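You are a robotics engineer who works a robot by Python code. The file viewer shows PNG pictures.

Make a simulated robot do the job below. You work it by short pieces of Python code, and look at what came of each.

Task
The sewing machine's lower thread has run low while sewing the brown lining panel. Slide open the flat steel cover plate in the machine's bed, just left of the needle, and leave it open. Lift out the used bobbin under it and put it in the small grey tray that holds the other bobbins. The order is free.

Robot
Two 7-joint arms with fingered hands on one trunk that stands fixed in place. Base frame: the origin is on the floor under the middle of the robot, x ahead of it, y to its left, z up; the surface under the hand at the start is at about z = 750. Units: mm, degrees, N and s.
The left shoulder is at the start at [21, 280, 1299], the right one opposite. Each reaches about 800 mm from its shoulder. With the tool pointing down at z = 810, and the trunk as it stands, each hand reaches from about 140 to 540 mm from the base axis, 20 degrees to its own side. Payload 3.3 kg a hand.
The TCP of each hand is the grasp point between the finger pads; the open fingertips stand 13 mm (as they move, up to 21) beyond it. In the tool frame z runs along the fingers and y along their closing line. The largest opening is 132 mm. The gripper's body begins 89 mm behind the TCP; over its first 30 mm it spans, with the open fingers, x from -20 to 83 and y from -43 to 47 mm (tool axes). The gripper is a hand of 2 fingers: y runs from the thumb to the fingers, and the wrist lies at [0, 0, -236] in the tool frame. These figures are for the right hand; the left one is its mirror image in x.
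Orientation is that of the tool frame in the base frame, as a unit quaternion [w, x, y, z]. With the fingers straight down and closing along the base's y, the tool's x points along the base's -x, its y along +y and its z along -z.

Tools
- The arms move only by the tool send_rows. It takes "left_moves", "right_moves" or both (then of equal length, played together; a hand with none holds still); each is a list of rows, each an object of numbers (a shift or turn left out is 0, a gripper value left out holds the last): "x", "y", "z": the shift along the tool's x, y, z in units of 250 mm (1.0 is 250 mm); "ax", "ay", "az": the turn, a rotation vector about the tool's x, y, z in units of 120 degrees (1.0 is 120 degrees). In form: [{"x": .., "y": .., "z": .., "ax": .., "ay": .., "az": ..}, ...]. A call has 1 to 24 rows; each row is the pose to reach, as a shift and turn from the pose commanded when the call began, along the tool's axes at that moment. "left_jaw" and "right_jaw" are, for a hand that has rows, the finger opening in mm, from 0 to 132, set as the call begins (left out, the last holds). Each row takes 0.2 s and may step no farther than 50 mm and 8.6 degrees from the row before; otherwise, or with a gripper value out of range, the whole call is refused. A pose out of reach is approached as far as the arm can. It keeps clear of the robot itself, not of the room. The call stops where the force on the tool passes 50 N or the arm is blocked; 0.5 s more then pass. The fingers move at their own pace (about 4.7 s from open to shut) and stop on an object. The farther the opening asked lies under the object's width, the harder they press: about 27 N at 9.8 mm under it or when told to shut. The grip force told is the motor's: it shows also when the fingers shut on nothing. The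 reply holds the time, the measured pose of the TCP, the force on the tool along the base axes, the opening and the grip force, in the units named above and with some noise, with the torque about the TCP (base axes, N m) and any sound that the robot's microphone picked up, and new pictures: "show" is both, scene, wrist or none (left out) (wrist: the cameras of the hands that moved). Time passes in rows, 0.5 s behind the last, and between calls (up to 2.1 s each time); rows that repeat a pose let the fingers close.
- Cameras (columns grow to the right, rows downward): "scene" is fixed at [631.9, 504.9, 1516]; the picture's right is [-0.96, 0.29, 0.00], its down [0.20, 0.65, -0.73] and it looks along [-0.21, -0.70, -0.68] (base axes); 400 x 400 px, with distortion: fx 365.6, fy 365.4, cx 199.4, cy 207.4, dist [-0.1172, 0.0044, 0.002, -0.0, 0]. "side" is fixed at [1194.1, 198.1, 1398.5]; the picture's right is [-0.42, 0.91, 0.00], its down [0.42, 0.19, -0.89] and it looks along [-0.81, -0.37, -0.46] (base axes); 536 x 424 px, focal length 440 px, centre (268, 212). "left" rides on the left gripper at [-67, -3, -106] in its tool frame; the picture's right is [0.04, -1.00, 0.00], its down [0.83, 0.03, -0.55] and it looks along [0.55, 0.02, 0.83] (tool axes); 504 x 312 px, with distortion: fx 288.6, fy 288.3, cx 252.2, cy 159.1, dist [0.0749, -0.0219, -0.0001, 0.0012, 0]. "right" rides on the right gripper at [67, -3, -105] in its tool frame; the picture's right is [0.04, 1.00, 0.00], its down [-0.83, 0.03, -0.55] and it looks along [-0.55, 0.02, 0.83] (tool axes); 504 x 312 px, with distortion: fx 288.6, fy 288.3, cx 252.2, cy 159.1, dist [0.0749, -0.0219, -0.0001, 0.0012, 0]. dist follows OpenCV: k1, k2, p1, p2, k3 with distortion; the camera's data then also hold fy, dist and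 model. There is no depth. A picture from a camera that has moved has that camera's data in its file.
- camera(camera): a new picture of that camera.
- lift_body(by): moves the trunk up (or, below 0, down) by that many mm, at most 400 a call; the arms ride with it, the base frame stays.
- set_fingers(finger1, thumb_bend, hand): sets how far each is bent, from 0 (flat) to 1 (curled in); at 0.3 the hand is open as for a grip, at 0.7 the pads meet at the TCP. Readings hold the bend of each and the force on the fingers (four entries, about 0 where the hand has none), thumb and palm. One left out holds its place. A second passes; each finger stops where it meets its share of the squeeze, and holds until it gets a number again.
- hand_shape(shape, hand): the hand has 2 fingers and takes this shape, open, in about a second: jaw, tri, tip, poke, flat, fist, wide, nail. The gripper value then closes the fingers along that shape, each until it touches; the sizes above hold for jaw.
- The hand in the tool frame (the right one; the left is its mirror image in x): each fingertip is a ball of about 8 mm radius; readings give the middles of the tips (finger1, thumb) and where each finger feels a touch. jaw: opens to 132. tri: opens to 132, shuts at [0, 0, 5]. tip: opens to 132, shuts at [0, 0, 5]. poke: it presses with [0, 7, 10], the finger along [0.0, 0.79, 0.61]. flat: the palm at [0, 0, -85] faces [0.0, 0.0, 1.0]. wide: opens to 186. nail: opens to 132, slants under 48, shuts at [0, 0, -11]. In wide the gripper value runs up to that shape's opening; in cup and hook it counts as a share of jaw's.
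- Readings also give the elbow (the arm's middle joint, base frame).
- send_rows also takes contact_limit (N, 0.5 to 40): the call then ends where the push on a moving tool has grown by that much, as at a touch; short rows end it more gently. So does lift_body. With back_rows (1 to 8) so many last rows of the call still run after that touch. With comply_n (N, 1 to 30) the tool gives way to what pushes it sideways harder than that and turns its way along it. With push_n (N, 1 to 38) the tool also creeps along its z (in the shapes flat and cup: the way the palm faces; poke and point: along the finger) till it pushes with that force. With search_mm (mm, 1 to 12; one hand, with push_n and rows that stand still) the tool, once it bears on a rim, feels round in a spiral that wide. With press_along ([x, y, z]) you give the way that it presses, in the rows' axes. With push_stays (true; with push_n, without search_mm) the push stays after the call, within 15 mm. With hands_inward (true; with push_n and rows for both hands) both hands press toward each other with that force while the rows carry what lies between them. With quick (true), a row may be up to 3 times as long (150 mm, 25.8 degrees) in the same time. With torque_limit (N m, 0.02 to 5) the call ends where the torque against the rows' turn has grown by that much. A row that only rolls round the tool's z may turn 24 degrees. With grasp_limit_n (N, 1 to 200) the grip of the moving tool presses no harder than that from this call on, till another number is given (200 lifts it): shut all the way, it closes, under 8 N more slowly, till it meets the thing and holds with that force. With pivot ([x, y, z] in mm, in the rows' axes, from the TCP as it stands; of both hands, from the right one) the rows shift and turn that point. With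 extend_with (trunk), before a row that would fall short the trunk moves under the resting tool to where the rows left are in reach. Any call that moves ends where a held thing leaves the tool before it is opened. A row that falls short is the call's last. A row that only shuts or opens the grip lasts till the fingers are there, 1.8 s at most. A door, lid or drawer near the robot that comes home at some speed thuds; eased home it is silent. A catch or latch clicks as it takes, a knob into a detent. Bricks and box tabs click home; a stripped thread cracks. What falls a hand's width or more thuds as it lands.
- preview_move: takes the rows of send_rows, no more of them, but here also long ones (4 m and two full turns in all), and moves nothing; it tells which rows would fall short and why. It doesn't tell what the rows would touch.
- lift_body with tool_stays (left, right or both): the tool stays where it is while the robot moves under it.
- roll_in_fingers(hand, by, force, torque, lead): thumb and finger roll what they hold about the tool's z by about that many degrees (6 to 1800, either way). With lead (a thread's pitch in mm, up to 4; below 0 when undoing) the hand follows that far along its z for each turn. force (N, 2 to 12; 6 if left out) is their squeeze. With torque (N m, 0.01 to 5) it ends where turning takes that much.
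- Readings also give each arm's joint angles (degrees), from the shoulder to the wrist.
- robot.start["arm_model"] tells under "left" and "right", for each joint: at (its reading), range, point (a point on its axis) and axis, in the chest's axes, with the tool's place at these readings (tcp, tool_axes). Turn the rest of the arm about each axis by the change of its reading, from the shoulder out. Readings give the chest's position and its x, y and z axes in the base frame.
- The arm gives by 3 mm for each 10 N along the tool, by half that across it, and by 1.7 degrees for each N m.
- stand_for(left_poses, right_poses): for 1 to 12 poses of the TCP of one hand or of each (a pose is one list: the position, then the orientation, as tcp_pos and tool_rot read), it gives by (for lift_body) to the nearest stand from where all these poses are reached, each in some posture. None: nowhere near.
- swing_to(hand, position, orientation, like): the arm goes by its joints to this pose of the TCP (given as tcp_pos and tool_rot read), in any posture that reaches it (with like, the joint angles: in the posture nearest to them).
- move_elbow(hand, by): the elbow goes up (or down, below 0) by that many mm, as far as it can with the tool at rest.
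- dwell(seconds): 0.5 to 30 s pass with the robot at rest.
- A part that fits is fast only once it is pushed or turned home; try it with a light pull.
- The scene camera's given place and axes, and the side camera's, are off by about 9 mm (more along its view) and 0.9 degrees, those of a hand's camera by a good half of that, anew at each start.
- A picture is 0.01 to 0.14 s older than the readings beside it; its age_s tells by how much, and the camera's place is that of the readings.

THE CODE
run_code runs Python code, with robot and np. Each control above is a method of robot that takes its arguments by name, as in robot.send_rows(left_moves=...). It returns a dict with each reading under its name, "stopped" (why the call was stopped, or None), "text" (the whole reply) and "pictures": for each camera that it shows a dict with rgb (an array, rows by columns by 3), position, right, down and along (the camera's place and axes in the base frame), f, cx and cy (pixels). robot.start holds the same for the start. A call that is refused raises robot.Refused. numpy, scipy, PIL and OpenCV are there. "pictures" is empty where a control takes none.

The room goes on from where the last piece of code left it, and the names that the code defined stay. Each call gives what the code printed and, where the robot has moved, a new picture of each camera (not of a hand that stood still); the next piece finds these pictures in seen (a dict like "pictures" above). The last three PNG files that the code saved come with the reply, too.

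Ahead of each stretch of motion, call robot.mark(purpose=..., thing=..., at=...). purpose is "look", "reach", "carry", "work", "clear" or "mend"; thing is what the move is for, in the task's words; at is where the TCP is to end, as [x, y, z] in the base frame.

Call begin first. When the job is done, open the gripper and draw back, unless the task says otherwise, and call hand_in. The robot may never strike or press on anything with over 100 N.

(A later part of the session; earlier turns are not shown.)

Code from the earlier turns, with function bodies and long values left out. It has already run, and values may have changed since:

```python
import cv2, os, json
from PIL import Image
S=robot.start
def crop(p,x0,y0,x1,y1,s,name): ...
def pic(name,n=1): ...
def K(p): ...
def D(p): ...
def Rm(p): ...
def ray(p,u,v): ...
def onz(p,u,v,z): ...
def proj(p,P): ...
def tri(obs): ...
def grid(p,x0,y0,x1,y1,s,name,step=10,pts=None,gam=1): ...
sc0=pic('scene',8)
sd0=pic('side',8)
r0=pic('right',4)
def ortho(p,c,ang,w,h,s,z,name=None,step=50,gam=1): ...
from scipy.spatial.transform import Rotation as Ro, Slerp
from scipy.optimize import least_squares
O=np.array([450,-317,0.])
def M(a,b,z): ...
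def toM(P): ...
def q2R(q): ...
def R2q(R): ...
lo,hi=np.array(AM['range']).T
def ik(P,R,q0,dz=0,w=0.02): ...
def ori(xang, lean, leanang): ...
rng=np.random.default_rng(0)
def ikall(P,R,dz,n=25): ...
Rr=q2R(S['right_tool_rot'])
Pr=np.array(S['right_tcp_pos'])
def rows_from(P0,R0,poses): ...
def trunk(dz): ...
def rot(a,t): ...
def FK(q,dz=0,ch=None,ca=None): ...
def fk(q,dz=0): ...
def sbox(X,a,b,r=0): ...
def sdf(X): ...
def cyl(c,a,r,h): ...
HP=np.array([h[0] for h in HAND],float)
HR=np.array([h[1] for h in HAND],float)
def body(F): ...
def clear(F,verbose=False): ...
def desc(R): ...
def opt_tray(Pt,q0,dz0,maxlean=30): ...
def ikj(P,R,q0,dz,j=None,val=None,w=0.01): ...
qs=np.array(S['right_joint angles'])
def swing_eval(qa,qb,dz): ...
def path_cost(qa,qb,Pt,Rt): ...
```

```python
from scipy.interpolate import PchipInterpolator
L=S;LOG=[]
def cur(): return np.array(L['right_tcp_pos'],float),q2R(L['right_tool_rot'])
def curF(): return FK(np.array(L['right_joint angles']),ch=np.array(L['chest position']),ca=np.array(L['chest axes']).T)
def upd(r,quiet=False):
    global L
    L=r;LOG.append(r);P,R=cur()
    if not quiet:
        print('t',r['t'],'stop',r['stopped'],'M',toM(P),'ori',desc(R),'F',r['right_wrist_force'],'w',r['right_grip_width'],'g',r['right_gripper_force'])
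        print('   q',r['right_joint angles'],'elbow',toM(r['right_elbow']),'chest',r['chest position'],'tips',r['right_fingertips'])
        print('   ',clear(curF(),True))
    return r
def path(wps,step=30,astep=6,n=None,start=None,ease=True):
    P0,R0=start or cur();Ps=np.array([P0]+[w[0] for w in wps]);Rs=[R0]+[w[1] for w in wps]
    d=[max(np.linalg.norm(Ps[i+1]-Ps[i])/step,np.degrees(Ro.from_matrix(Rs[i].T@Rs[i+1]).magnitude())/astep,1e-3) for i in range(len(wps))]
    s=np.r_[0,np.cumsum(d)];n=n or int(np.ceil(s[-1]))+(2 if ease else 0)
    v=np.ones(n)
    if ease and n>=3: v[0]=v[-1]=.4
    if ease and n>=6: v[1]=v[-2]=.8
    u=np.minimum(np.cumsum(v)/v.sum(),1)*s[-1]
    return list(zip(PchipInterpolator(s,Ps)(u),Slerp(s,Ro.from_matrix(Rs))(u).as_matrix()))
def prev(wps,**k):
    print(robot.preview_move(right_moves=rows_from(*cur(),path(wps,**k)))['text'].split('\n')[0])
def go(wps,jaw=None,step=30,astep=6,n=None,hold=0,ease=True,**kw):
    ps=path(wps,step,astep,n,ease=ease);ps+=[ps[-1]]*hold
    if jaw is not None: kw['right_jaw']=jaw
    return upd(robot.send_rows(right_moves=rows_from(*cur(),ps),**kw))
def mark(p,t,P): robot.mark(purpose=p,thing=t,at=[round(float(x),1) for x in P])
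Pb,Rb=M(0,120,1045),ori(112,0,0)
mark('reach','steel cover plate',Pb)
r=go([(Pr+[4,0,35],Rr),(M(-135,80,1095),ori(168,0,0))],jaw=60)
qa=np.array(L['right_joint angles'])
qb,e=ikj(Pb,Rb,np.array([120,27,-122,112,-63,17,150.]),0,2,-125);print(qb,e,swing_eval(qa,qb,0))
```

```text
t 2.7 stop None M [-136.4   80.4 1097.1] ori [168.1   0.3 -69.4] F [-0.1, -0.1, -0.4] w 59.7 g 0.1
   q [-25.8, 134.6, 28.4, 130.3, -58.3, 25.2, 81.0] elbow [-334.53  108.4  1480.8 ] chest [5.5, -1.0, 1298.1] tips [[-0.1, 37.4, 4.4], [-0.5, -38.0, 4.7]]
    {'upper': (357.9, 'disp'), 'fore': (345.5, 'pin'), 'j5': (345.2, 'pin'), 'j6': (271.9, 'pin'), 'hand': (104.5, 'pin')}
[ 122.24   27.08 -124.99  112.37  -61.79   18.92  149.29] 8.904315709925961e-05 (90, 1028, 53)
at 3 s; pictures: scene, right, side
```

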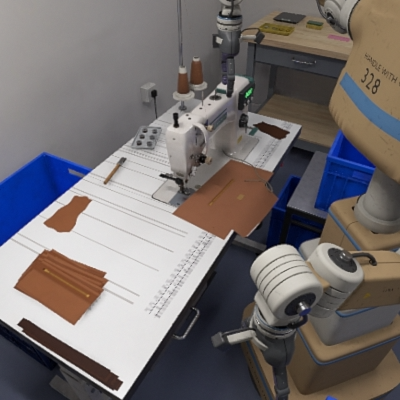

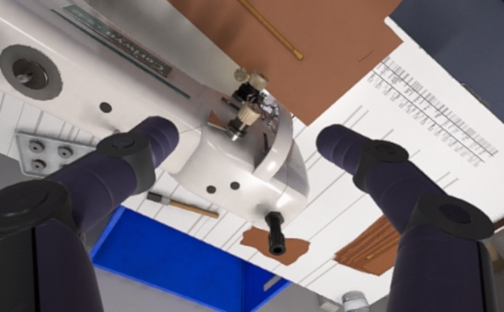

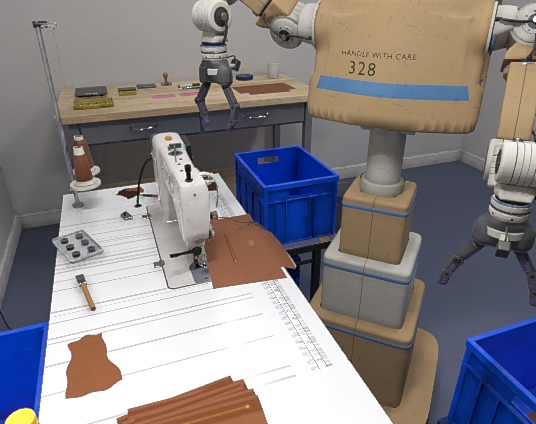

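```python
r1=pic('right',3);L1=L
r=upd(robot.swing_to(hand='right',position=[float(x) for x in Pb],orientation=R2q(Rb),like=[float(x) for x in qb]))
print(r['text'])
```

```text
Traceback (most recent call last):
  File "code15", line 3, in <module>
    r=upd(robot.swing_to(hand='right',position=[float(x) for x in Pb],orientation=R2q(Rb),like=[float(x) for x in qb]))
          ~~~~~~~~~~~~~~^^^^^^^^^^^^^^^^^^^^^^^^^^^^^^^^^^^^^^^^^^^^^^^^^^^^^^^^^^^^^^^^^^^^^^^^^^^^^^^^^^^^^^^^^^^^^^
Refused: it found no way there; nothing moved
at 3 s; pictures: scene, side
```

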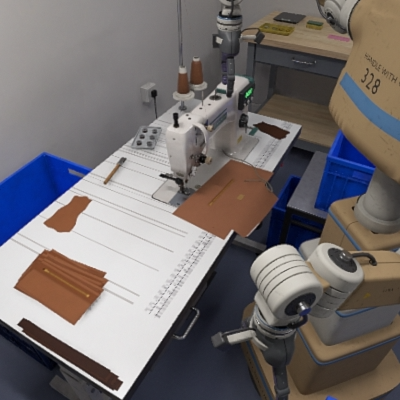

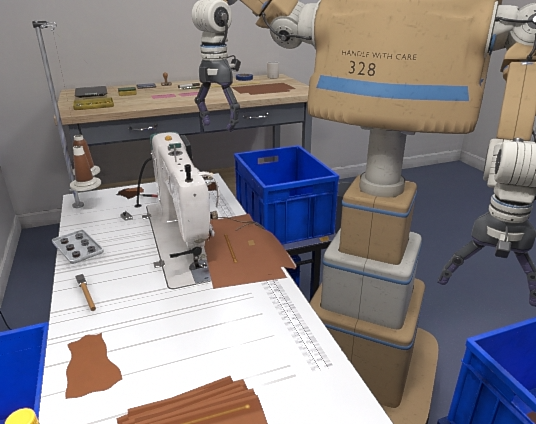

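```python
done=False
for Pb,Rb in [(M(0,130,1040),ori(135,0,0)),(M(-30,150,1050),ori(135,0,0)),(M(-20,160,1000),ori(135,0,0)),(M(-80,150,1060),ori(150,0,0))]:
    print(robot.preview_move(right_moves=rows_from(*cur(),[(Pb,Rb)]))['text'].split('\n')[0])
    for j3 in (-120,-108,-135):
        qb,e=ikj(Pb,Rb,np.array([120,27,-122,112,-63,17,130.]),0,2,j3);ev=swing_eval(qa,qb,0);print(toM(Pb),qb.round(),round(e),ev)
        if ev[2]<35: continue
        try:
            mark('reach','steel cover plate',Pb)
            r=upd(robot.swing_to(hand='right',position=[float(x) for x in Pb],orientation=R2q(Rb),like=[float(x) for x in qb]));done=True;break
        except robot.Refused as ex: print('refused',ex)
    if done: break
```

```text
right hand would fall short: row 1 (row 1: joint 1, 2 at its end (1 is at the shoulder); short by 17.0 mm and 3.0 degrees; another posture of the arm reaches the last pose; with extend_with the robot looks for a place from which the rows are in reach)
[  -0.  130. 1040.] [ 119.   28. -120.  114.  -66.   17.  128.] 0 (78, 1026, 54)
refused it found no way there; nothing moved
[  -0.  130. 1040.] [ 111.   31. -108.  112.  -77.   13.  126.] 0 (64, 1024, 44)
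refused it found no way there; nothing moved
[  -0.  130. 1040.] [ 128.   22. -135.  115.  -50.   20.  131.] 0 (119, 1024, 64)
refused it found no way there; nothing moved
every row is in reach
[ -30.  150. 1050.] [ 123.   31. -120.  124.  -65.   16.  134.] 0 (77, 1040, 70)
refused it found no way there; nothing moved
[ -30.  150. 1050.] [ 114.   34. -108.  124.  -76.   14.  133.] 0 (58, 1038, 65)
refused it found no way there; nothing moved
[ -30.  150. 1050.] [ 132.   25. -135.  125.  -50.   18.  136.] 0 (118, 1038, 77)
refused it found no way there; nothing moved
right hand would fall short: row 1 (row 1: joint 1, 2 at its end (1 is at the shoulder); short by 24.0 mm and 4.0 degrees; another posture of the arm reaches the last pose; with extend_with the robot looks for a place from which the rows are in reach)
[ -20.  160. 1000.] [ 113.   28. -120.  122.  -64.    7.  135.] 0 (75, 994, 52)
refused it found no way there; nothing moved
[ -20.  160. 1000.] [ 105.   31. -108.  121.  -75.    5.  134.] 0 (64, 994, 46)
refused it found no way there; nothing moved
[ -20.  160. 1000.] [ 123.   22. -135.  123.  -48.   10.  138.] 0 (119, 992, 60)
refused it found no way there; nothing moved
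every row is in reach
[ -80.  150. 1060.] [ 127.   40. -120.  135.  -68.   16.  120.] 0 (75, 1049, 81)
refused it found no way there; nothing moved
[ -80.  150. 1060.] [ 119.   43. -108.  135.  -77.   16.  120.] 0 (60, 1048, 81)
refused it found no way there; nothing moved
[ -80.  150. 1060.] [ 137.   35. -135.  135.  -54.   16.  121.] 0 (111, 1048, 82)
refused it found no way there; nothing moved
at 3 s; pictures: scene, side
```

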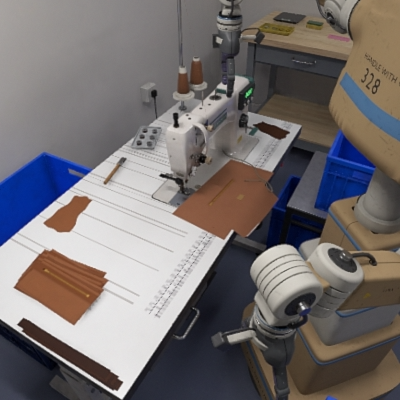

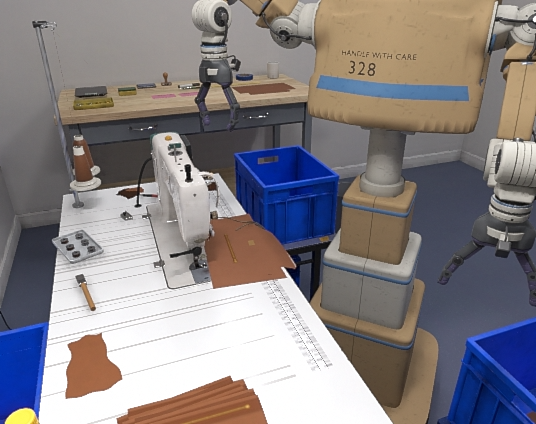

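```python
Pb,Rb=M(-30,150,1050),ori(135,0,0)
qb,e=ikj(Pb,Rb,np.array([120,27,-122,112,-63,17,130.]),0,2,-115)
for s in np.linspace(0,1,11):
    q=qa+(qb-qa)*s;f=FK(q);print(q.round(),toM(f[0]).round(),desc(f[1]),f[2][3].round(),f[2][5].round())
# could the present branch do the job?
for la in (90,110,135):
  for dz in (-200,-250,-300,-350):
      P=M(-30,0,757);R=ori(la,32,la)
      q,e=ikj(P,R,np.array([-60,140,40,100,-70,0,130.]),dz);print(la,dz,q.round(),round(e),clear(FK(q,dz)).round())
```

```text
[-26. 135.  28. 130. -58.  25.  81.] [-138.   83. 1098.] [ 167.9    0.8 -115.5] [ 139. -479. 1480.] [ 293. -357. 1335.]
[-11. 124.  14. 130. -59.  24.  86.] [-170.   57. 1104.] [ 149.7    7.  -133.9] [  83. -517. 1460.] [ 270. -418. 1339.]
[  3. 114.  -0. 129. -61.  23.  92.] [-183.   54. 1093.] [ 135.1   14.9 -124.9] [  44. -546. 1419.] [ 248. -458. 1321.]
[ 18. 104. -15. 128. -62.  22.  97.] [-170.   68. 1073.] [ 125.1   23.5 -117.2] [  29. -565. 1368.] [ 239. -474. 1290.]
[ 32.  94. -29. 128. -63.  21. 102.] [-136.   93. 1057.] [ 120.    31.7 -109.6] [  40. -572. 1317.] [ 246. -464. 1258.]
[ 47.  84. -43. 127. -64.  20. 107.] [ -91.  128. 1048.] [ 119.7   37.7 -101.3] [  74. -568. 1278.] [ 266. -433. 1235.]
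[ 61.  73. -58. 126. -65.  19. 113.] [ -51.  167. 1047.] [123.1  40.  -92.4] [ 122. -553. 1261.] [ 290. -387. 1228.]
[ 76.  63. -72. 126. -66.  18. 118.] [ -24.  199. 1046.] [128.4  37.4 -83.4] [ 174. -529. 1268.] [ 308. -336. 1234.]
[ 90.  53. -86. 125. -67.  17. 123.] [ -14.  214. 1043.] [133.4  29.5 -75.2] [ 220. -496. 1301.] [ 319. -288. 1248.]
[ 105.   43. -101.  125.  -68.   16.  128.] [ -18.  199. 1039.] [136.   16.7 -68.6] [ 248. -458. 1352.] [ 322. -252. 1266.]
[ 119.   33. -115.  124.  -69.   15.  134.] [ -30.  150. 1050.] [ 135.     0.7 -129. ] [ 254. -416. 1414.] [ 323. -232. 1286.]
90 -200 [-66. 147.  45. 109. -67.  -3. 158.] 75 [113.  41.  39. -18. -39.]
90 -250 [-66. 147.  56. 108. -80.  -0. 159.] 60 [ 72.  36.  42. -18. -36.]
90 -300 [-62. 147.  58. 109. -84.   4. 158.] 56 [ 48.  20.  33. -19. -34.]
90 -350 [-52. 147.  56. 113. -84.  12. 158.] 57 [ 47.  19.  30. -19. -33.]
110 -200 [-66. 147.  44. 114. -65. -13. 143.] 60 [112.  36.  39. -19. -39.]
110 -250 [-66. 147.  55. 115. -79.  -9. 146.] 44 [ 72.  35.  39. -17. -26.]
110 -300 [-62. 147.  59. 116. -84.  -4. 146.] 38 [ 48.  26.  37. -15. -20.]
110 -350 [-51. 147.  57. 120. -84.   5. 146.] 39 [ 49.  29.  39. -17. -19.]
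135 -200 [-66. 147.  39. 119. -58. -25. 123.] 35 [110.  28.  20. -10. -39.]
135 -250 [-66. 147.  52. 122. -75. -20. 130.] 19 [ 70.  34.  30. -10. -26.]
135 -300 [-62. 147.  59. 125. -84. -13. 133.] 10 [ 47.  35.  41.  -4. -16.]
135 -350 [-52. 147.  59. 129. -84.  -4. 133.] 10 [ 50.  40.  47.  -3. -15.]
at 3 s; pictures: none, as the robot has not moved
```

```python
cands=[(M(0,130,1040),ori(135,0,0),None),(M(-10,150,1010),ori(125,0,0),None)]
for s in (.9,.8,.7,.6):
    q=qa+(qb-qa)*s;f=FK(q);cands.append((f[0],Ro.from_matrix(f[1]).as_matrix(),q))
for P,R,q in cands:
    try:
        kw={} if q is None else dict(like=[float(x) for x in q])
        mark('reach','steel cover plate',P)
        r=upd(robot.swing_to(hand='right',position=[float(x) for x in P],orientation=R2q(R),**kw));print('done',toM(P),q);break
    except robot.Refused as ex: print('refused',toM(P),q,ex)
```

```text
refused [  -0.  130. 1040.] None it found no way there; nothing moved
refused [ -10.  150. 1010.] None it found no way there; nothing moved
refused [ -17.55  198.99 1039.47] [ 104.85   42.84 -100.67  124.57  -68.36   16.31  128.45] it found no way there; nothing moved
t 6.1 stop None M [ -14.57  215.81 1043.3 ] ori [133.3  29.8 -74.8] F [-0.3, -0.8, 0.0] w 59.4 g 0.1
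   q [90.8, 53.4, -86.2, 126.3, -67.0, 17.6, 124.3] elbow [-291.12   36.98 1301.  ] chest [6.4, 0.6, 1297.1] tips [[-0.1, 37.4, 4.4], [-0.5, -38.0, 4.7]]
    {'upper': (237.1, 'pin'), 'fore': (239.6, 'pin'), 'j5': (258.3, 'knob'), 'j6': (198.5, 'knob'), 'hand': (145.4, 'guard')}
done [ -14.05  214.07 1042.59] [ 90.33  53.04 -86.33 125.2  -67.25  17.3  123.17]
at 6 s; pictures: scene, right, side
```

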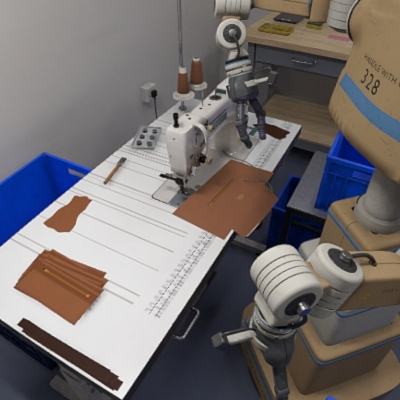

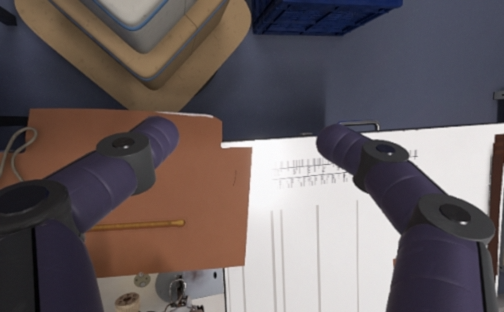

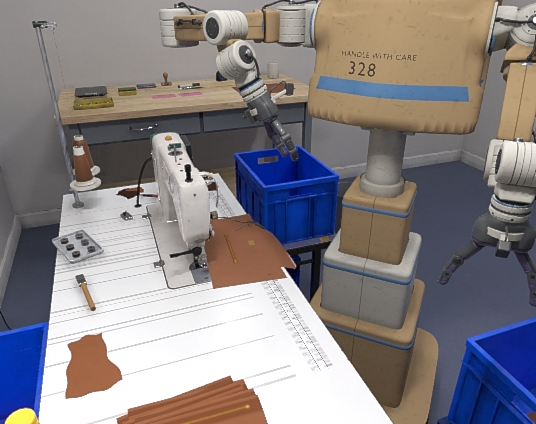

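```python
r2=pic('right',3);L2=L;sd2=pic('side',4);sc2=pic('scene',4)
print('chest corner',tri([(sc0,330,112),(sd0,311,120)]))
print('crate',tri([(sc0,329,155),(sd0,266,185)]),tri([(sc0,329,155),(sd0,337,175)]))
qa=np.array(L['right_joint angles'])
Pb,Rb=M(25,60,850),ori(105,10,105)
qb,e=ikj(Pb,Rb,qa,-140,2,-135);print(qb.round(),e,swing_eval(qa,qb,-140),clear(FK(qb,-140),True))
f=curF()
grid(sd2,140,0,330,170,5,'a.png',pts=proj(sd2,np.array(f[2]+[f[0]])))
grid(r2,100,230,260,312,6,'b.png')
```

```text
chest corner (array([  67.24, -195.98, 1068.3 ]), [array([-0. ,  0.8]), array([-0.3, -0.7])])
crate (array([-179.17, -446.64,  723.21]), [array([-0. , -0.6]), array([0.3, 0.6])]) (array([  95.11, -116.24,  958.26]), [array([-1.1, 11.7]), array([ -4.1, -10.3])])
[ 115.   15. -135.   96.  -59.   15.  151.] 0.0021279851840072255 (39, 840, 33) {'upper': (210.5, 'pin'), 'fore': (146.5, 'knob'), 'j5': (145.0, 'guard'), 'j6': (75.9, 'head'), 'hand': (33.3, 'guard')}
at 6 s; pictures: a.png, b.png
```

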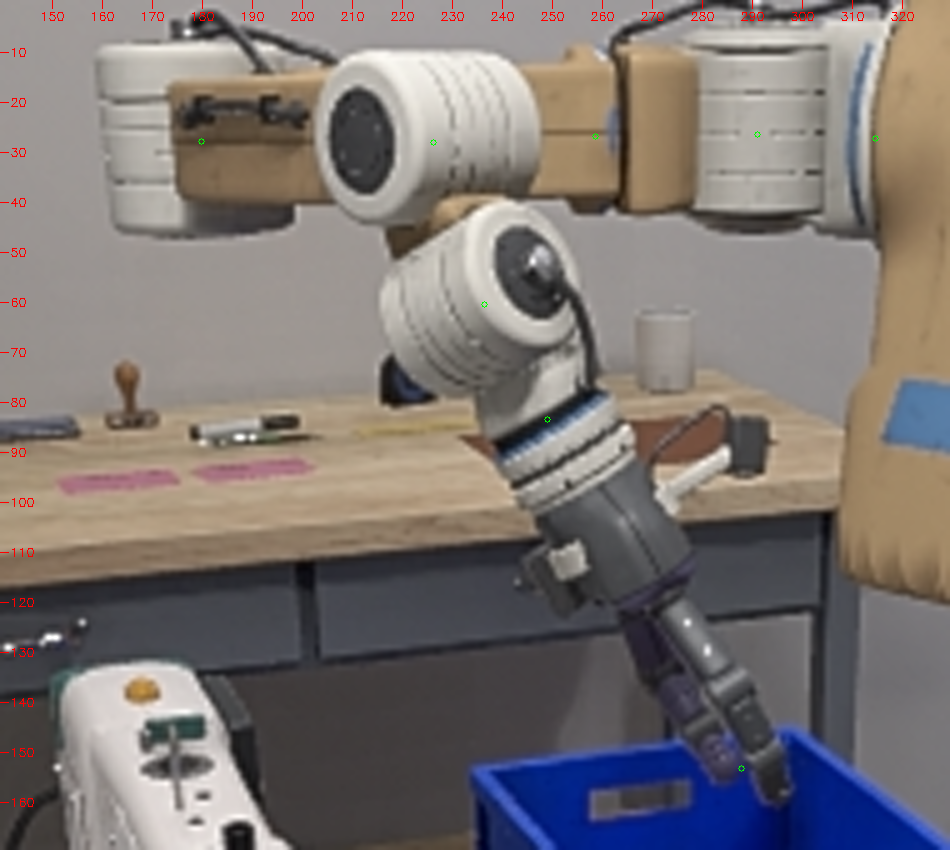

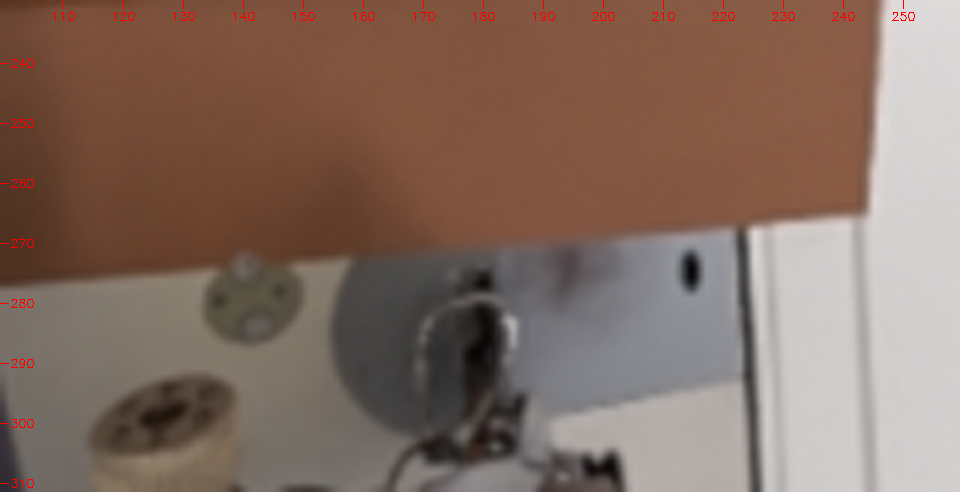

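```python
Pb,Rb=M(32,62,850),ori(105,10,105)
mark('reach','steel cover plate',Pb)
r=upd(robot.lift_body(by=-140));print(r['chest axes'],r['left_tcp_pos'])
qa=np.array(L['right_joint angles'])
qb,e=ikj(Pb,Rb,qa,-140,2,-135);ev=swing_eval(qa,qb,-140);print(qb.round(),ev)
if ev[2]>25:
    try: r=upd(robot.swing_to(hand='right',position=[float(x) for x in Pb],orientation=R2q(Rb),like=[float(x) for x in qb]))
    except robot.Refused as ex: print('refused',ex)
r3=pic('right',4);L3=L
a=ortho(r2,O,225,160,120,5,751,step=20);b=ortho(r3,O,225,160,120,5,751,step=20)
Image.fromarray(np.vstack([a,b])).save('a.png')
grid(r3,0,0,504,312,2,'b.png',step=20)
```

```text
t 8.4 stop None M [-13.58 214.25 904.1 ] ori [133.3  29.8 -74.8] F [0.2, 0.1, -0.1] w 59.4 g 0.1
   q [73.9, 50.5, -60.0, 127.1, -83.3, 15.0, 123.8] elbow [-278.53   35.99 1111.3 ] chest [12.0, -1.0, 1158.2] tips [[-0.1, 37.4, 4.4], [-0.5, -38.0, 4.7]]
    {'upper': (57.2, 'green'), 'fore': (64.2, 'green'), 'j5': (131.9, 'knob'), 'j6': (73.9, 'guard'), 'hand': (65.5, 'guard')}
[[0.9992, 0.0, -0.04], [0.0, 1.0, 0.0007], [0.04, -0.0007, 0.9992]] [453.5, 278.8, 772.2]
[ 115.   14. -135.   95.  -59.   16.  151.] (60, 837, 40)
t 10.9 stop None M [ 31.89  62.3  849.2 ] ori [104.9  10.1 104.4] F [0.0, -0.2, 0.8] w 59.4 g 0.0
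   q [115.1, 15.5, -130.8, 95.7, -63.1, 14.0, 150.7] elbow [-120.     93.13 1254.1 ] chest [12.5, 1.2, 1157.6] tips [[-0.5, 38.2, 5.0], [-0.5, -38.0, 4.7]]
    {'upper': (205.3, 'knob'), 'fore': (153.7, 'knob'), 'j5': (154.1, 'guard'), 'j6': (84.5, 'head'), 'hand': (42.4, 'guard')}
at 11 s; pictures: scene, right, left, side, a.png, b.png
```

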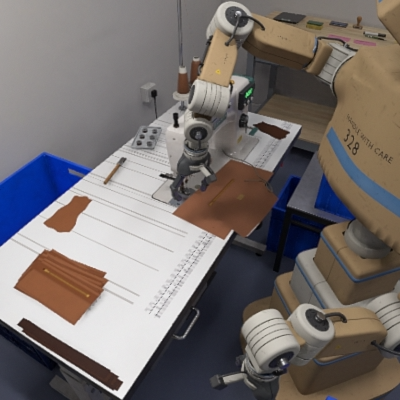

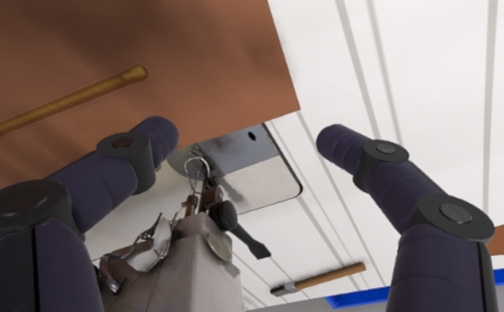

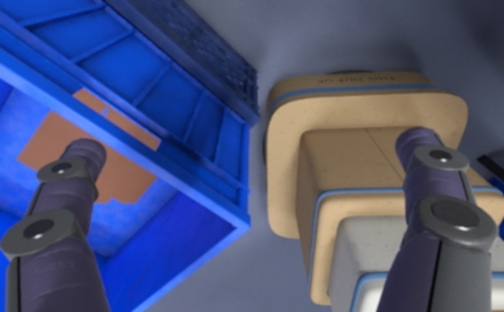

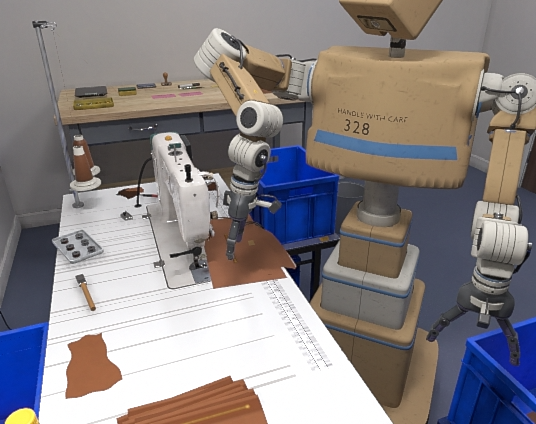

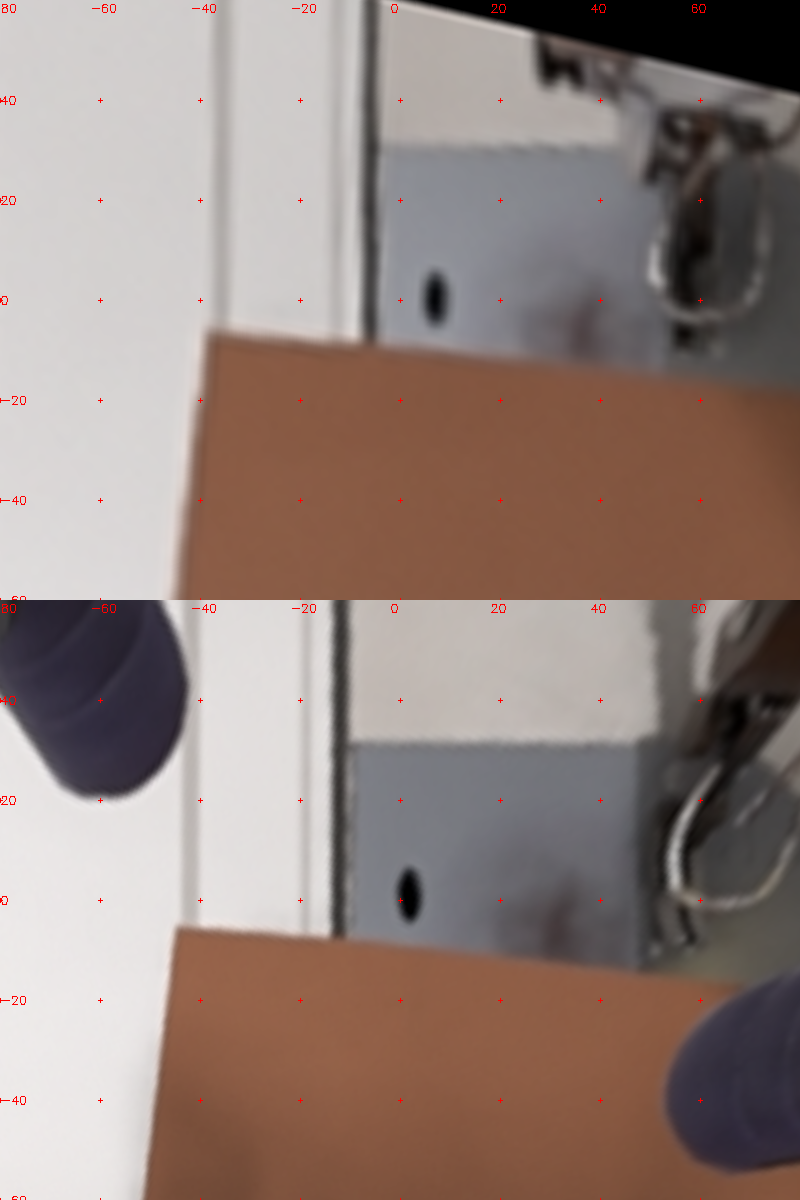

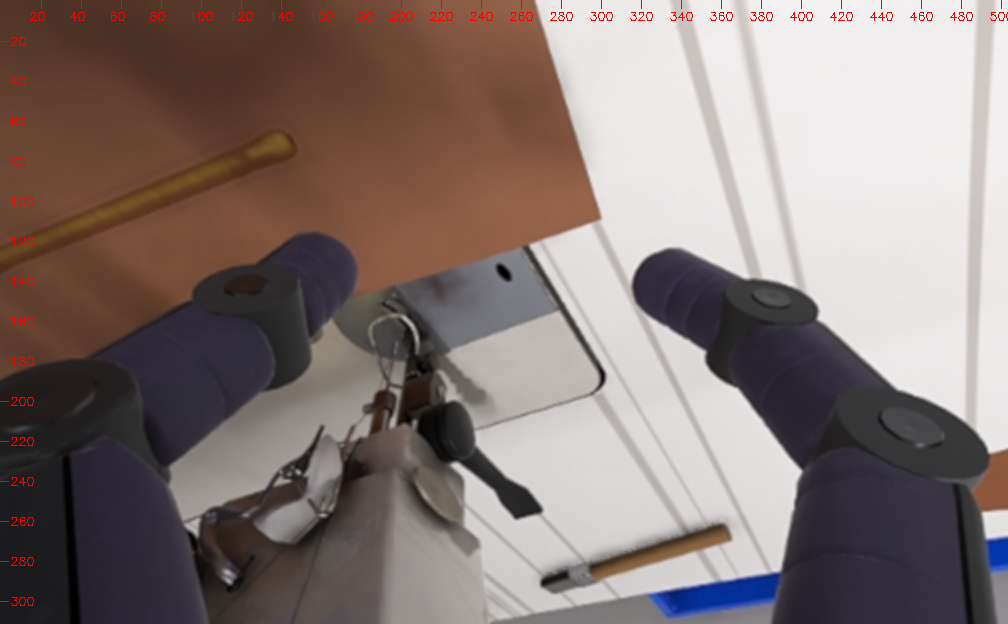

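```python
grid(r3,130,95,360,200,4,'a.png')
grid(r1,0,0,504,312,2,'b.png',step=20)
grid(r2,0,0,504,312,2,'c.png',step=20)
for p,l in ((r0,S),(r1,L1),(r2,L2),(r3,L3)):
    R=q2R(l['right_tool_rot']);P=np.array(l['right_tcp_pos'])
    print(R.T@(p['position']-P),(Rm(p)@R).round(3).tolist(),proj(p,np.array(l['right_fingertips'])@R.T+P).tolist())
```

```text
[  65.13   -2.85 -107.74] [[0.042, 0.999, -0.001], [-0.832, 0.035, -0.553], [-0.553, 0.024, 0.833]] [[418.81773892379044, 148.36567326694637], [81.40473689684265, 134.87550583521272]]
[  65.89   -2.43 -107.05] [[0.039, 0.999, 0.0], [-0.832, 0.032, -0.554], [-0.554, 0.021, 0.832]] [[335.41342001921754, 146.58602332843293], [166.52850649849705, 141.38995104222542]]
[  65.54   -2.29 -106.61] [[0.039, 0.999, -0.001], [-0.833, 0.032, -0.552], [-0.552, 0.023, 0.834]] [[334.9572216496837, 147.17119403620524], [165.34510607307598, 142.0096457258195]]
[  66.24   -1.47 -107.41] [[0.042, 0.999, 0.001], [-0.833, 0.035, -0.552], [-0.552, 0.022, 0.834]] [[333.94130785280436, 147.7825165329722], [164.39272503917513, 141.96363072465115]]
at 11 s; pictures: a.png, b.png, c.png
```

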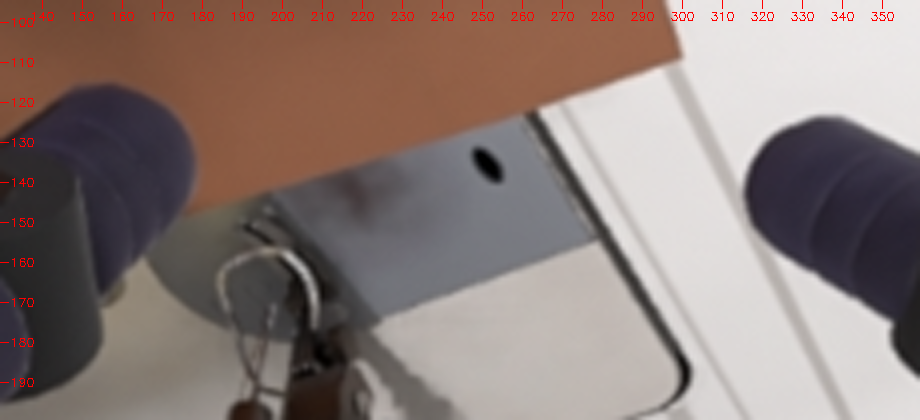

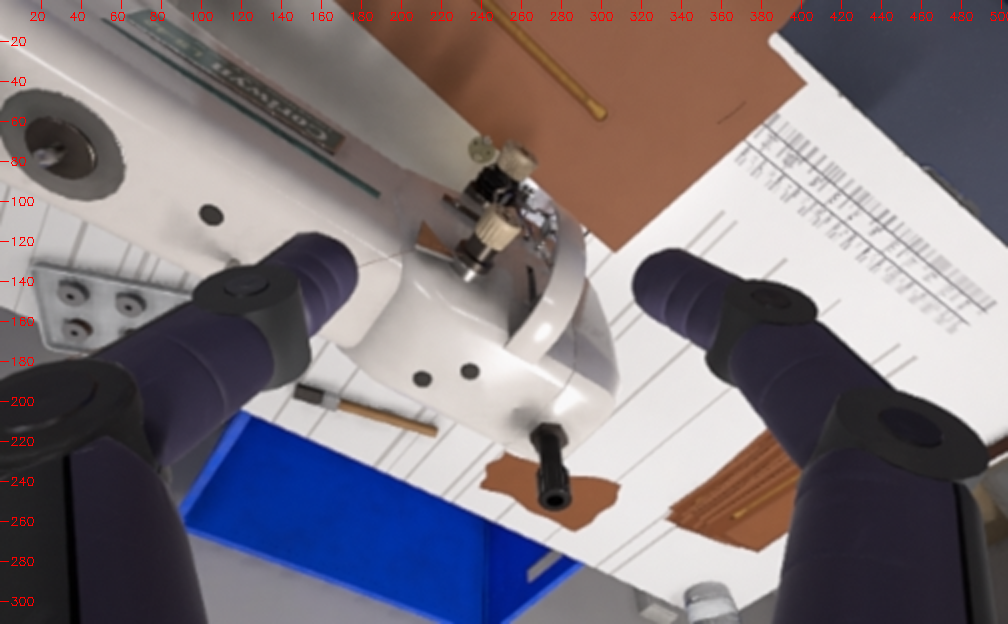

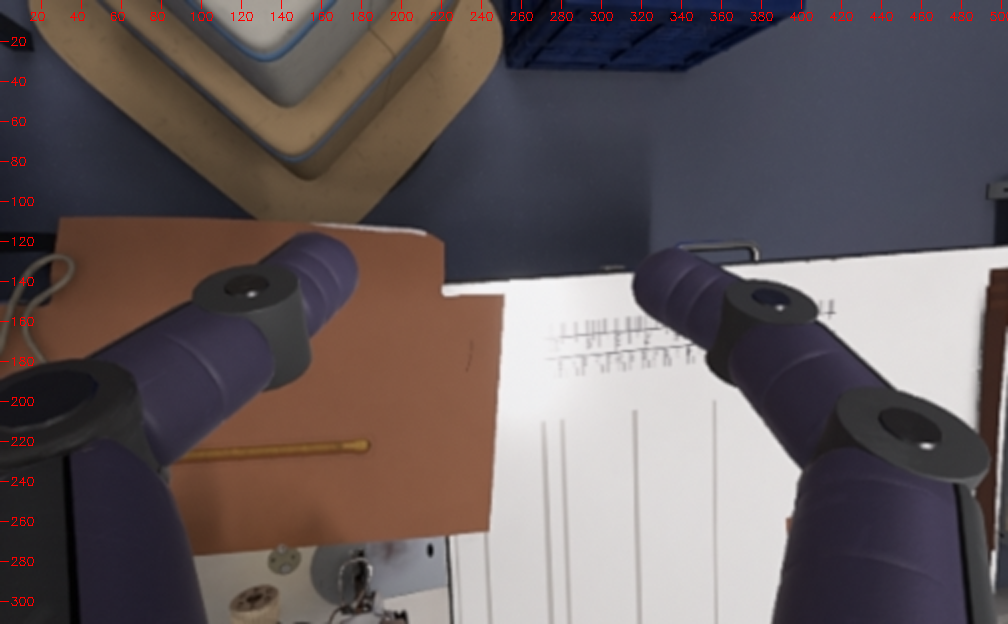

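```python
V={'sc':sc0,'sd':sd0,'r0':r0,'r1':r1,'r2':r2,'r3':r3}
VL={'r0':S,'r1':L1,'r2':L2,'r3':L3}
OB={
'notch':dict(sc=(177.7,203.3),sd=(205.8,277.5),r2=(214.6,274.6),r3=(251.3,135.7)),
'panelcorner':dict(sc=(171.7,213.2),sd=(212.8,288.2),r1=(307,125.3),r2=(244,264.8),r3=(300,108.8)),
'panelcorner2':dict(r0=(472,63),r1=(402.5,41),r2=(251.3,146.5)),
'platecorner':dict(sc=(167.3,202.8),sd=(195,283.3),r2=(223.2,292.7),r3=(278.3,154.2)),
'zipend':dict(sc=(209.8,203.6),sd=(235,260.3),r0=(356.5,54),r1=(298.5,55.5),r2=(180,221.7),r3=(138,71.5)),
'disc':dict(sc=(197.2,186.2),sd=(202.5,255.8),r0=(284.3,62),r1=(240.2,74),r2=(141.5,279.5)),
'brushend':dict(sc=(104.7,182.3),sd=(92.8,308),r0=(212,219),r1=(216.5,214.5),r3=(362.5,265)),
'knobtop':dict(sc=(175.1,113.5),sd=(187.2,165.5),r0=(362.5,303.5),r1=(276.7,248.5)),
'dot1':dict(sc=(186.8,114.6),sd=(180.8,170),r0=(278.5,203.5),r1=(210.6,189)),
'dot2':dict(sc=(189.1,118.1),r0=(313,204),r1=(234.4,185.2)),
'dot3':dict(sc=(200.3,107.8),sd=(178.6,163.7),r0=(205.8,117)),
'dot4':dict(sd=(180.1,158.6),r0=(166.7,56),r1=(105.3,107)),
'b1':dict(sc=(144.3,129.3),sd=(64,239.5),r0=(0.5,123),r1=(37,164.3)),
'b4':dict(sc=(154.2,130.2),sd=(78.7,234.7),r0=(2.5,99),r1=(35,146.3)),
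'b5':dict(sc=(151.6,136.2),sd=(84.4,240.7),r0=(41,114),r1=(64.3,152)),
'b2':dict(sc=(141.5,135.3),sd=(69.5,245.7)),'b3':dict(sc=(138.5,141.7),sd=(75.7,252.5)),'b6':dict(sc=(148.8,142.5),sd=(90.9,247.7)),
'lamp':dict(sc=(179.5,174),sd=(199,240.5),r3=(218.5,246)),
'leverend':dict(sc=(159.5,174.8),sd=(169.8,255.3),r3=(263.5,257)),
'hub':dict(sc=(177.8,181.2),sd=(197.4,251),r3=(228,214.5)),
}
TIPO=[(np.array([-.2,37.7,4.6]),(334.7,142.3)),(np.array([-.4,-38,4.7]),(157.5,135.7))]
C0=np.mean([q2R(VL[k]['right_tool_rot']).T@(V[k]['position']-np.array(VL[k]['right_tcp_pos'])) for k in VL],0)
CR0=Ro.from_matrix([Rm(V[k])@q2R(VL[k]['right_tool_rot']) for k in VL]).mean().as_matrix()
def adj(p,x):
    R=Ro.from_matrix(Rm(p)).as_matrix();q=dict(p);q['position']=np.array(p['position'])+R.T@x[:3]
    q['right'],q['down'],q['along']=Ro.from_rotvec(np.radians(x[3:6])).as_matrix()@R;return q
ptool=dict(r3);ptool['position']=C0;ptool['right'],ptool['down'],ptool['along']=CR0
def ba(extra=None):
    global XC,W,PX
    names=list(OB);X0=np.array([tri([(V[k],*uv) for k,uv in OB[n].items()])[0] for n in names]);rv=[k for k in V if k[0]=='r']
    def views(x):
        w={'sc':adj(V['sc'],x[0:6]),'sd':adj(V['sd'],x[6:12])}
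        for i,k in enumerate(rv): w[k]=adj(V[k],x[12:18]+x[18+6*i:24+6*i])
        return w
    n0=18+6*len(rv);sig=np.r_[[5,5,8,.5,.5,.5]*2,[3,3,5,.3,.3,.3],[.6,.6,.6,.12,.12,.12]*len(rv)]
    def res(x):
        w=views(x);X=x[n0:].reshape(-1,3);r=[x[:n0]/sig]
        for k in w:
            idx=[i for i,n in enumerate(names) if k in OB[n]]
            r.append(((proj(w[k],X[idx])-[OB[names[i]][k] for i in idx])/(.4 if k[0]=='s' else .7)).ravel())
        r.append(((proj(adj(ptool,x[12:18]),[t[0] for t in TIPO])-[t[1] for t in TIPO])/1.2).ravel())
        if extra: r.append(extra(dict(zip(names,X))))
        return np.concatenate(r)
    s=least_squares(res,np.r_[np.zeros(n0),X0.ravel()],loss='soft_l1',x_scale='jac')
    XC=s.x[:18].reshape(3,6);W=views(s.x);PX=dict(zip(names,s.x[n0:].reshape(-1,3)))
    print('cost',s.cost,len(s.fun));print(XC);print(s.x[18:n0].reshape(-1,6))
    for n in names: print(n,toM(PX[n]),max(np.abs(proj(W[k],PX[n])[0]-uv).max() for k,uv in OB[n].items()).round(1))
ba()
ortho(W['r3'],O,45,160,120,6,750,'a.png',step=10)
grid(r3,150,135,290,312,5,'b.png')
```

```text
cost 14.809174231882801 198
[[ 2.21  1.05 14.49 -0.23  0.26  0.14]
 [-3.62 -1.02  2.84  0.22  0.06 -0.16]
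 [ 0.77  1.37  4.38  0.19 -0.44  0.17]]
[[-0.21  0.11  0.03 -0.01  0.02 -0.07]
 [ 0.17 -0.11 -0.27 -0.01 -0.05  0.06]
 [ 0.2   0.37 -0.    0.11 -0.06  0.03]
 [-0.16 -0.39  0.01 -0.05  0.05 -0.  ]]
notch [ -1.45  -4.78 749.93] 0.1
panelcorner [ 44.57   1.37 748.9 ] 0.3
panelcorner2 [ 65.37 183.21 747.72] 0.3
platecorner [ 10.17 -35.43 748.97] 0.5
zipend [-45.75  82.8  750.42] 0.8
disc [-101.63    8.75  749.83] 0.3
brushend [  28.48 -268.02  753.7 ] 0.6
knobtop [ -35.    -19.5  1036.66] 0.4
dot1 [-103.5   -24.64  999.75] 0.1
dot2 [-88.52  -8.57 999.89] 0.1
dot3 [-173.63  -18.63  989.71] 0.2
dot4 [-208.6    -8.65  989.35] 0.1
b1 [-304.58 -339.87  758.54] 0.2
b4 [-317.39 -301.42  758.95] 0.1
b5 [-274.53 -285.33  759.6 ] 0.2
b2 [-263.6  -324.3   758.43] 0.1
b3 [-220.43 -307.58  758.75] 0.1
b6 [-233.34 -269.48  758.23] 0.1
lamp [-26.95  -9.48 843.82] 0.1
leverend [-28.89 -82.35 816.46] 0.8
hub [-25.78 -15.81 815.66] 0.1
at 11 s; pictures: a.png, b.png
```

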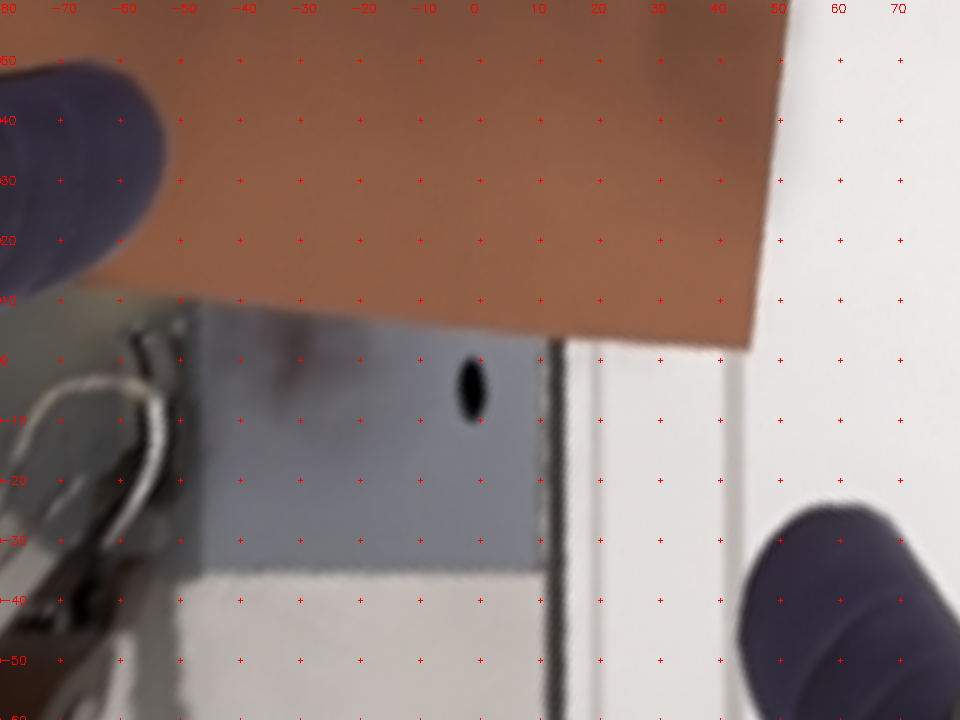

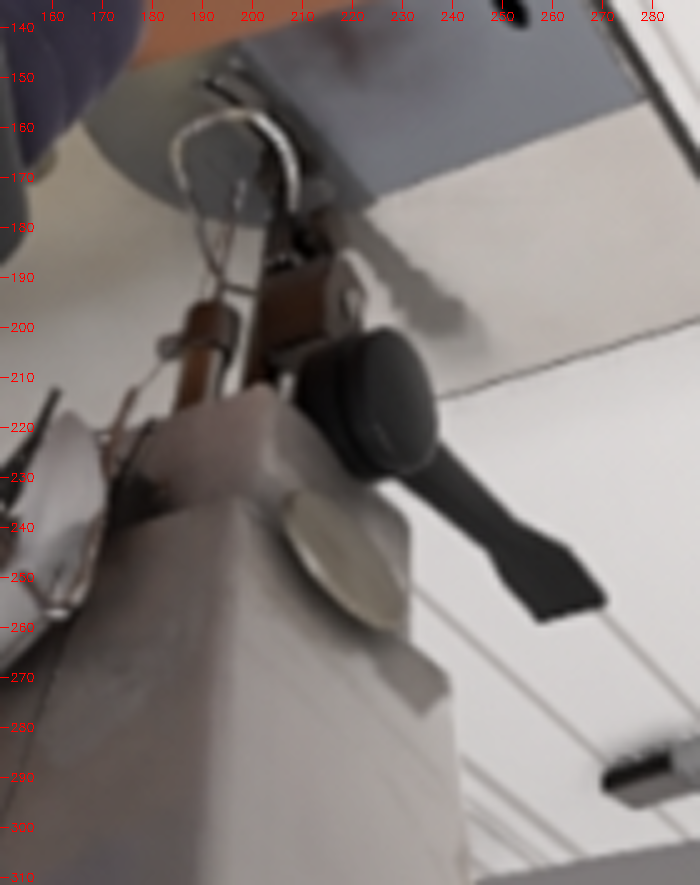

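```python
def hc(p): return adj(p,XC[2])
def at(c,R,d=5): return np.array(c)-d*R[:,2]
Rs=ori(97,24,97)
for c in (M(-7,-13,758.5),M(50,-13,758.5)):
    for j5 in (-63,-83):
        q,e=ikj(at(c,Rs),Rs,np.array(L['right_joint angles']),-140,4,j5);print(q.round(),round(e,1),clear(FK(q,-140),True))
P1=at(M(-7,-13,769),Rs)
wps=[(M(12,18,805),ori(101,18,101)),(P1,Rs)]
prev(wps+[(at(M(-7,-13,758),Rs),Rs),(at(M(52,-13,758),Rs),Rs)])
print([round(float((sdf(P+HP@R.T)[0]-HR).min())) for P,R in path(wps,n=11)])
```

```text
[  98.    8. -142.   75.  -63.    8.  150.] 0.0 {'upper': (134.3, 'guard'), 'fore': (76.4, 'head'), 'j5': (82.8, 'head'), 'j6': (24.7, 'head'), 'hand': (-1.7, 'head')}
[  86.   16. -114.   67.  -83.  -11.  137.] 0.0 {'upper': (89.5, 'guard'), 'fore': (56.1, 'guard'), 'j5': (71.1, 'head'), 'j6': (23.2, 'head'), 'hand': (-1.7, 'head')}
[  93.   -4. -147.   53.  -63.   20.  144.] 0.0 {'upper': (125.1, 'guard'), 'fore': (105.2, 'guard'), 'j5': (128.3, 'head'), 'j6': (75.7, 'head'), 'hand': (44.4, 'lever')}
[  82.    1. -112.   36.  -83.   -8.  122.] 0.0 {'upper': (86.5, 'guard'), 'fore': (80.5, 'guard'), 'j5': (113.5, 'head'), 'j6': (73.8, 'head'), 'hand': (44.4, 'lever')}
every row is in reach
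[39, 37, 31, 25, 22, 17, 13, 9, 5, 1, -2]
at 11 s; pictures: scene, side
```

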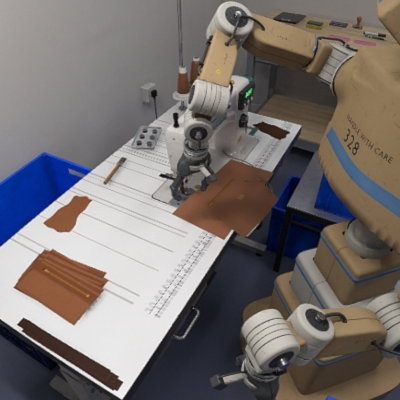

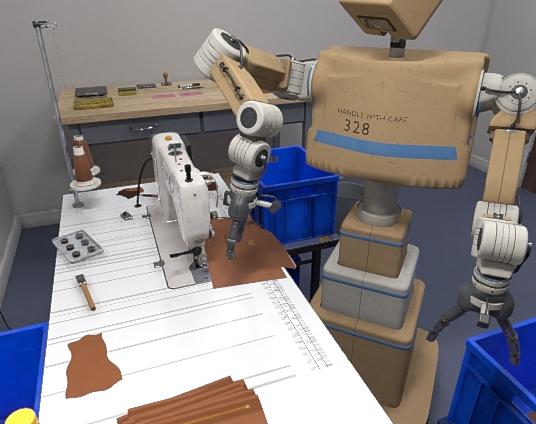

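```python
def tr(**o):
    X,e=tri([(W[k],*uv) for k,uv in o.items()]);return toM(X),np.abs(e).max()
print('BR',tr(sc=(185.3,174),sd=(208,236),r3=(199,235)))
print('BL',tr(sc=(171,169.5),sd=(183.5,238.5),r3=(239,270)))
print('low FR',tr(sd=(203.5,245),r3=(202,211)))
print('low BL',tr(sd=(186.5,247.5),r3=(231,238)))
print('TL',tr(sc=(166.5,128),sd=(179.5,186)),'TR',tr(sc=(184,132.7),sd=(205.5,184)))
print('screw1',tr(sc=(173.4,138.6),sd=(194.2,194.5)),'screw2',tr(sc=(170,155.8),sd=(188.3,220.3)))
print('pin',tr(sc=(201.9,89.5),sd=(174.1,144.8),r0=(147.3,137.5)))
print('winder',tr(sd=(175,152.3),r1=(30,71)),'green',tr(sc=(225.3,89.8),sd=(180.3,143)))
OBS={'head':([-120,-47,850],[-10,19,1002],8),'headlow':([-75,-42,833],[-24,12,855],4),'arm':([-430,-50,890],[-110,24,991],14),'col':([-440,-58,750],[-320,36,995],14),
'knob':([-44,-28,1000],[-26,-11,1038],3),'pin':([-198,-27,990],[-190,-19,1039],2),'winder':([-282,-20,985],[-261,1,1004],3),'green':([-297,-29,985],[-284,11,1008],1),
'disp':([-420,26,895],[-310,60,1000],3),'lever':([-34,-84,805],[-24,-5,827],3),'bars':([-68,-28,752],[-44,-2,845],2),'guard':([-75,16,890],[-45,63,1000],8),'tens':([-125,16,850],[-88,57,985],5)}
def boxedges(a,b):
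    import itertools
    c=np.array(list(itertools.product(*zip(a,b))),float)
    return [(c[i],c[j]) for i in range(8) for j in range(i) if (c[i]!=c[j]).sum()==1]
def overlay(p,x0,y0,x1,y1,s,name,F=None,obs=True):
    c=cv2.resize(p['rgb'][y0:y1,x0:x1],None,fx=s,fy=s,interpolation=cv2.INTER_CUBIC).copy()
    f=lambda X:((proj(p,X)-[x0-.5,y0-.5])*s).astype(np.int32)
    if obs:
      for k,(a,b,r) in OBS.items():
        for u,v in boxedges(a,b):
            X=np.array([M(*(u+(v-u)*t)) for t in np.linspace(0,1,20)]);C=(X-p['position'])@Rm(p).T
            X=X[(C[:,2]>10)&(np.hypot(C[:,0],C[:,1])<1.2*C[:,2])]
            if len(X)>1: cv2.polylines(c,[f(X)],False,(0,255,0),1)
    if F is not None:
        for k,(X,r) in body(F).items():
            r=np.broadcast_to(r,len(X));d=(X-p['position'])@p['along']
            for uv,rr,dd in zip(f(X),r,d): cv2.circle(c,tuple(map(int,uv)),int(rr/dd*p['f']*s),(255,0,0),1)
    Image.fromarray(c).save(name)
overlay(W['sc'],150,65,270,215,6,'a.png')
overlay(W['r3'],60,120,300,312,4,'b.png')
F2=FK(np.array(L2['right_joint angles']),ch=np.array(L2['chest position']),ca=np.array(L2['chest axes']).T)
overlay(adj(sd2,XC[1]),140,0,330,290,4,'c.png',F=F2)
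```

```text
BR (array([-25.73,  12.74, 851.17]), np.float64(4.4))
BL (array([-32.52, -43.22, 847.56]), np.float64(4.7))
low FR (array([-35.61,   2.52, 822.21]), np.float64(1.2))
low BL (array([-37.23, -38.88, 821.72]), np.float64(2.6))
TL (array([-23.46, -42.32, 993.78]), np.float64(0.3)) TR (array([-20.08,  14.82, 993.82]), np.float64(0.7))
screw1 (array([-10.93, -13.68, 974.4 ]), np.float64(0.0)) screw2 (array([-16.04, -31.74, 909.05]), np.float64(0.0))
pin (array([-193.82,  -23.09, 1036.13]), np.float64(2.1))
winder (array([-260.04,  -13.05,  989.5 ]), np.float64(0.7)) green (array([-291.69,    7.47, 1004.65]), np.float64(0.4))
at 11 s; pictures: a.png, b.png, c.png
```

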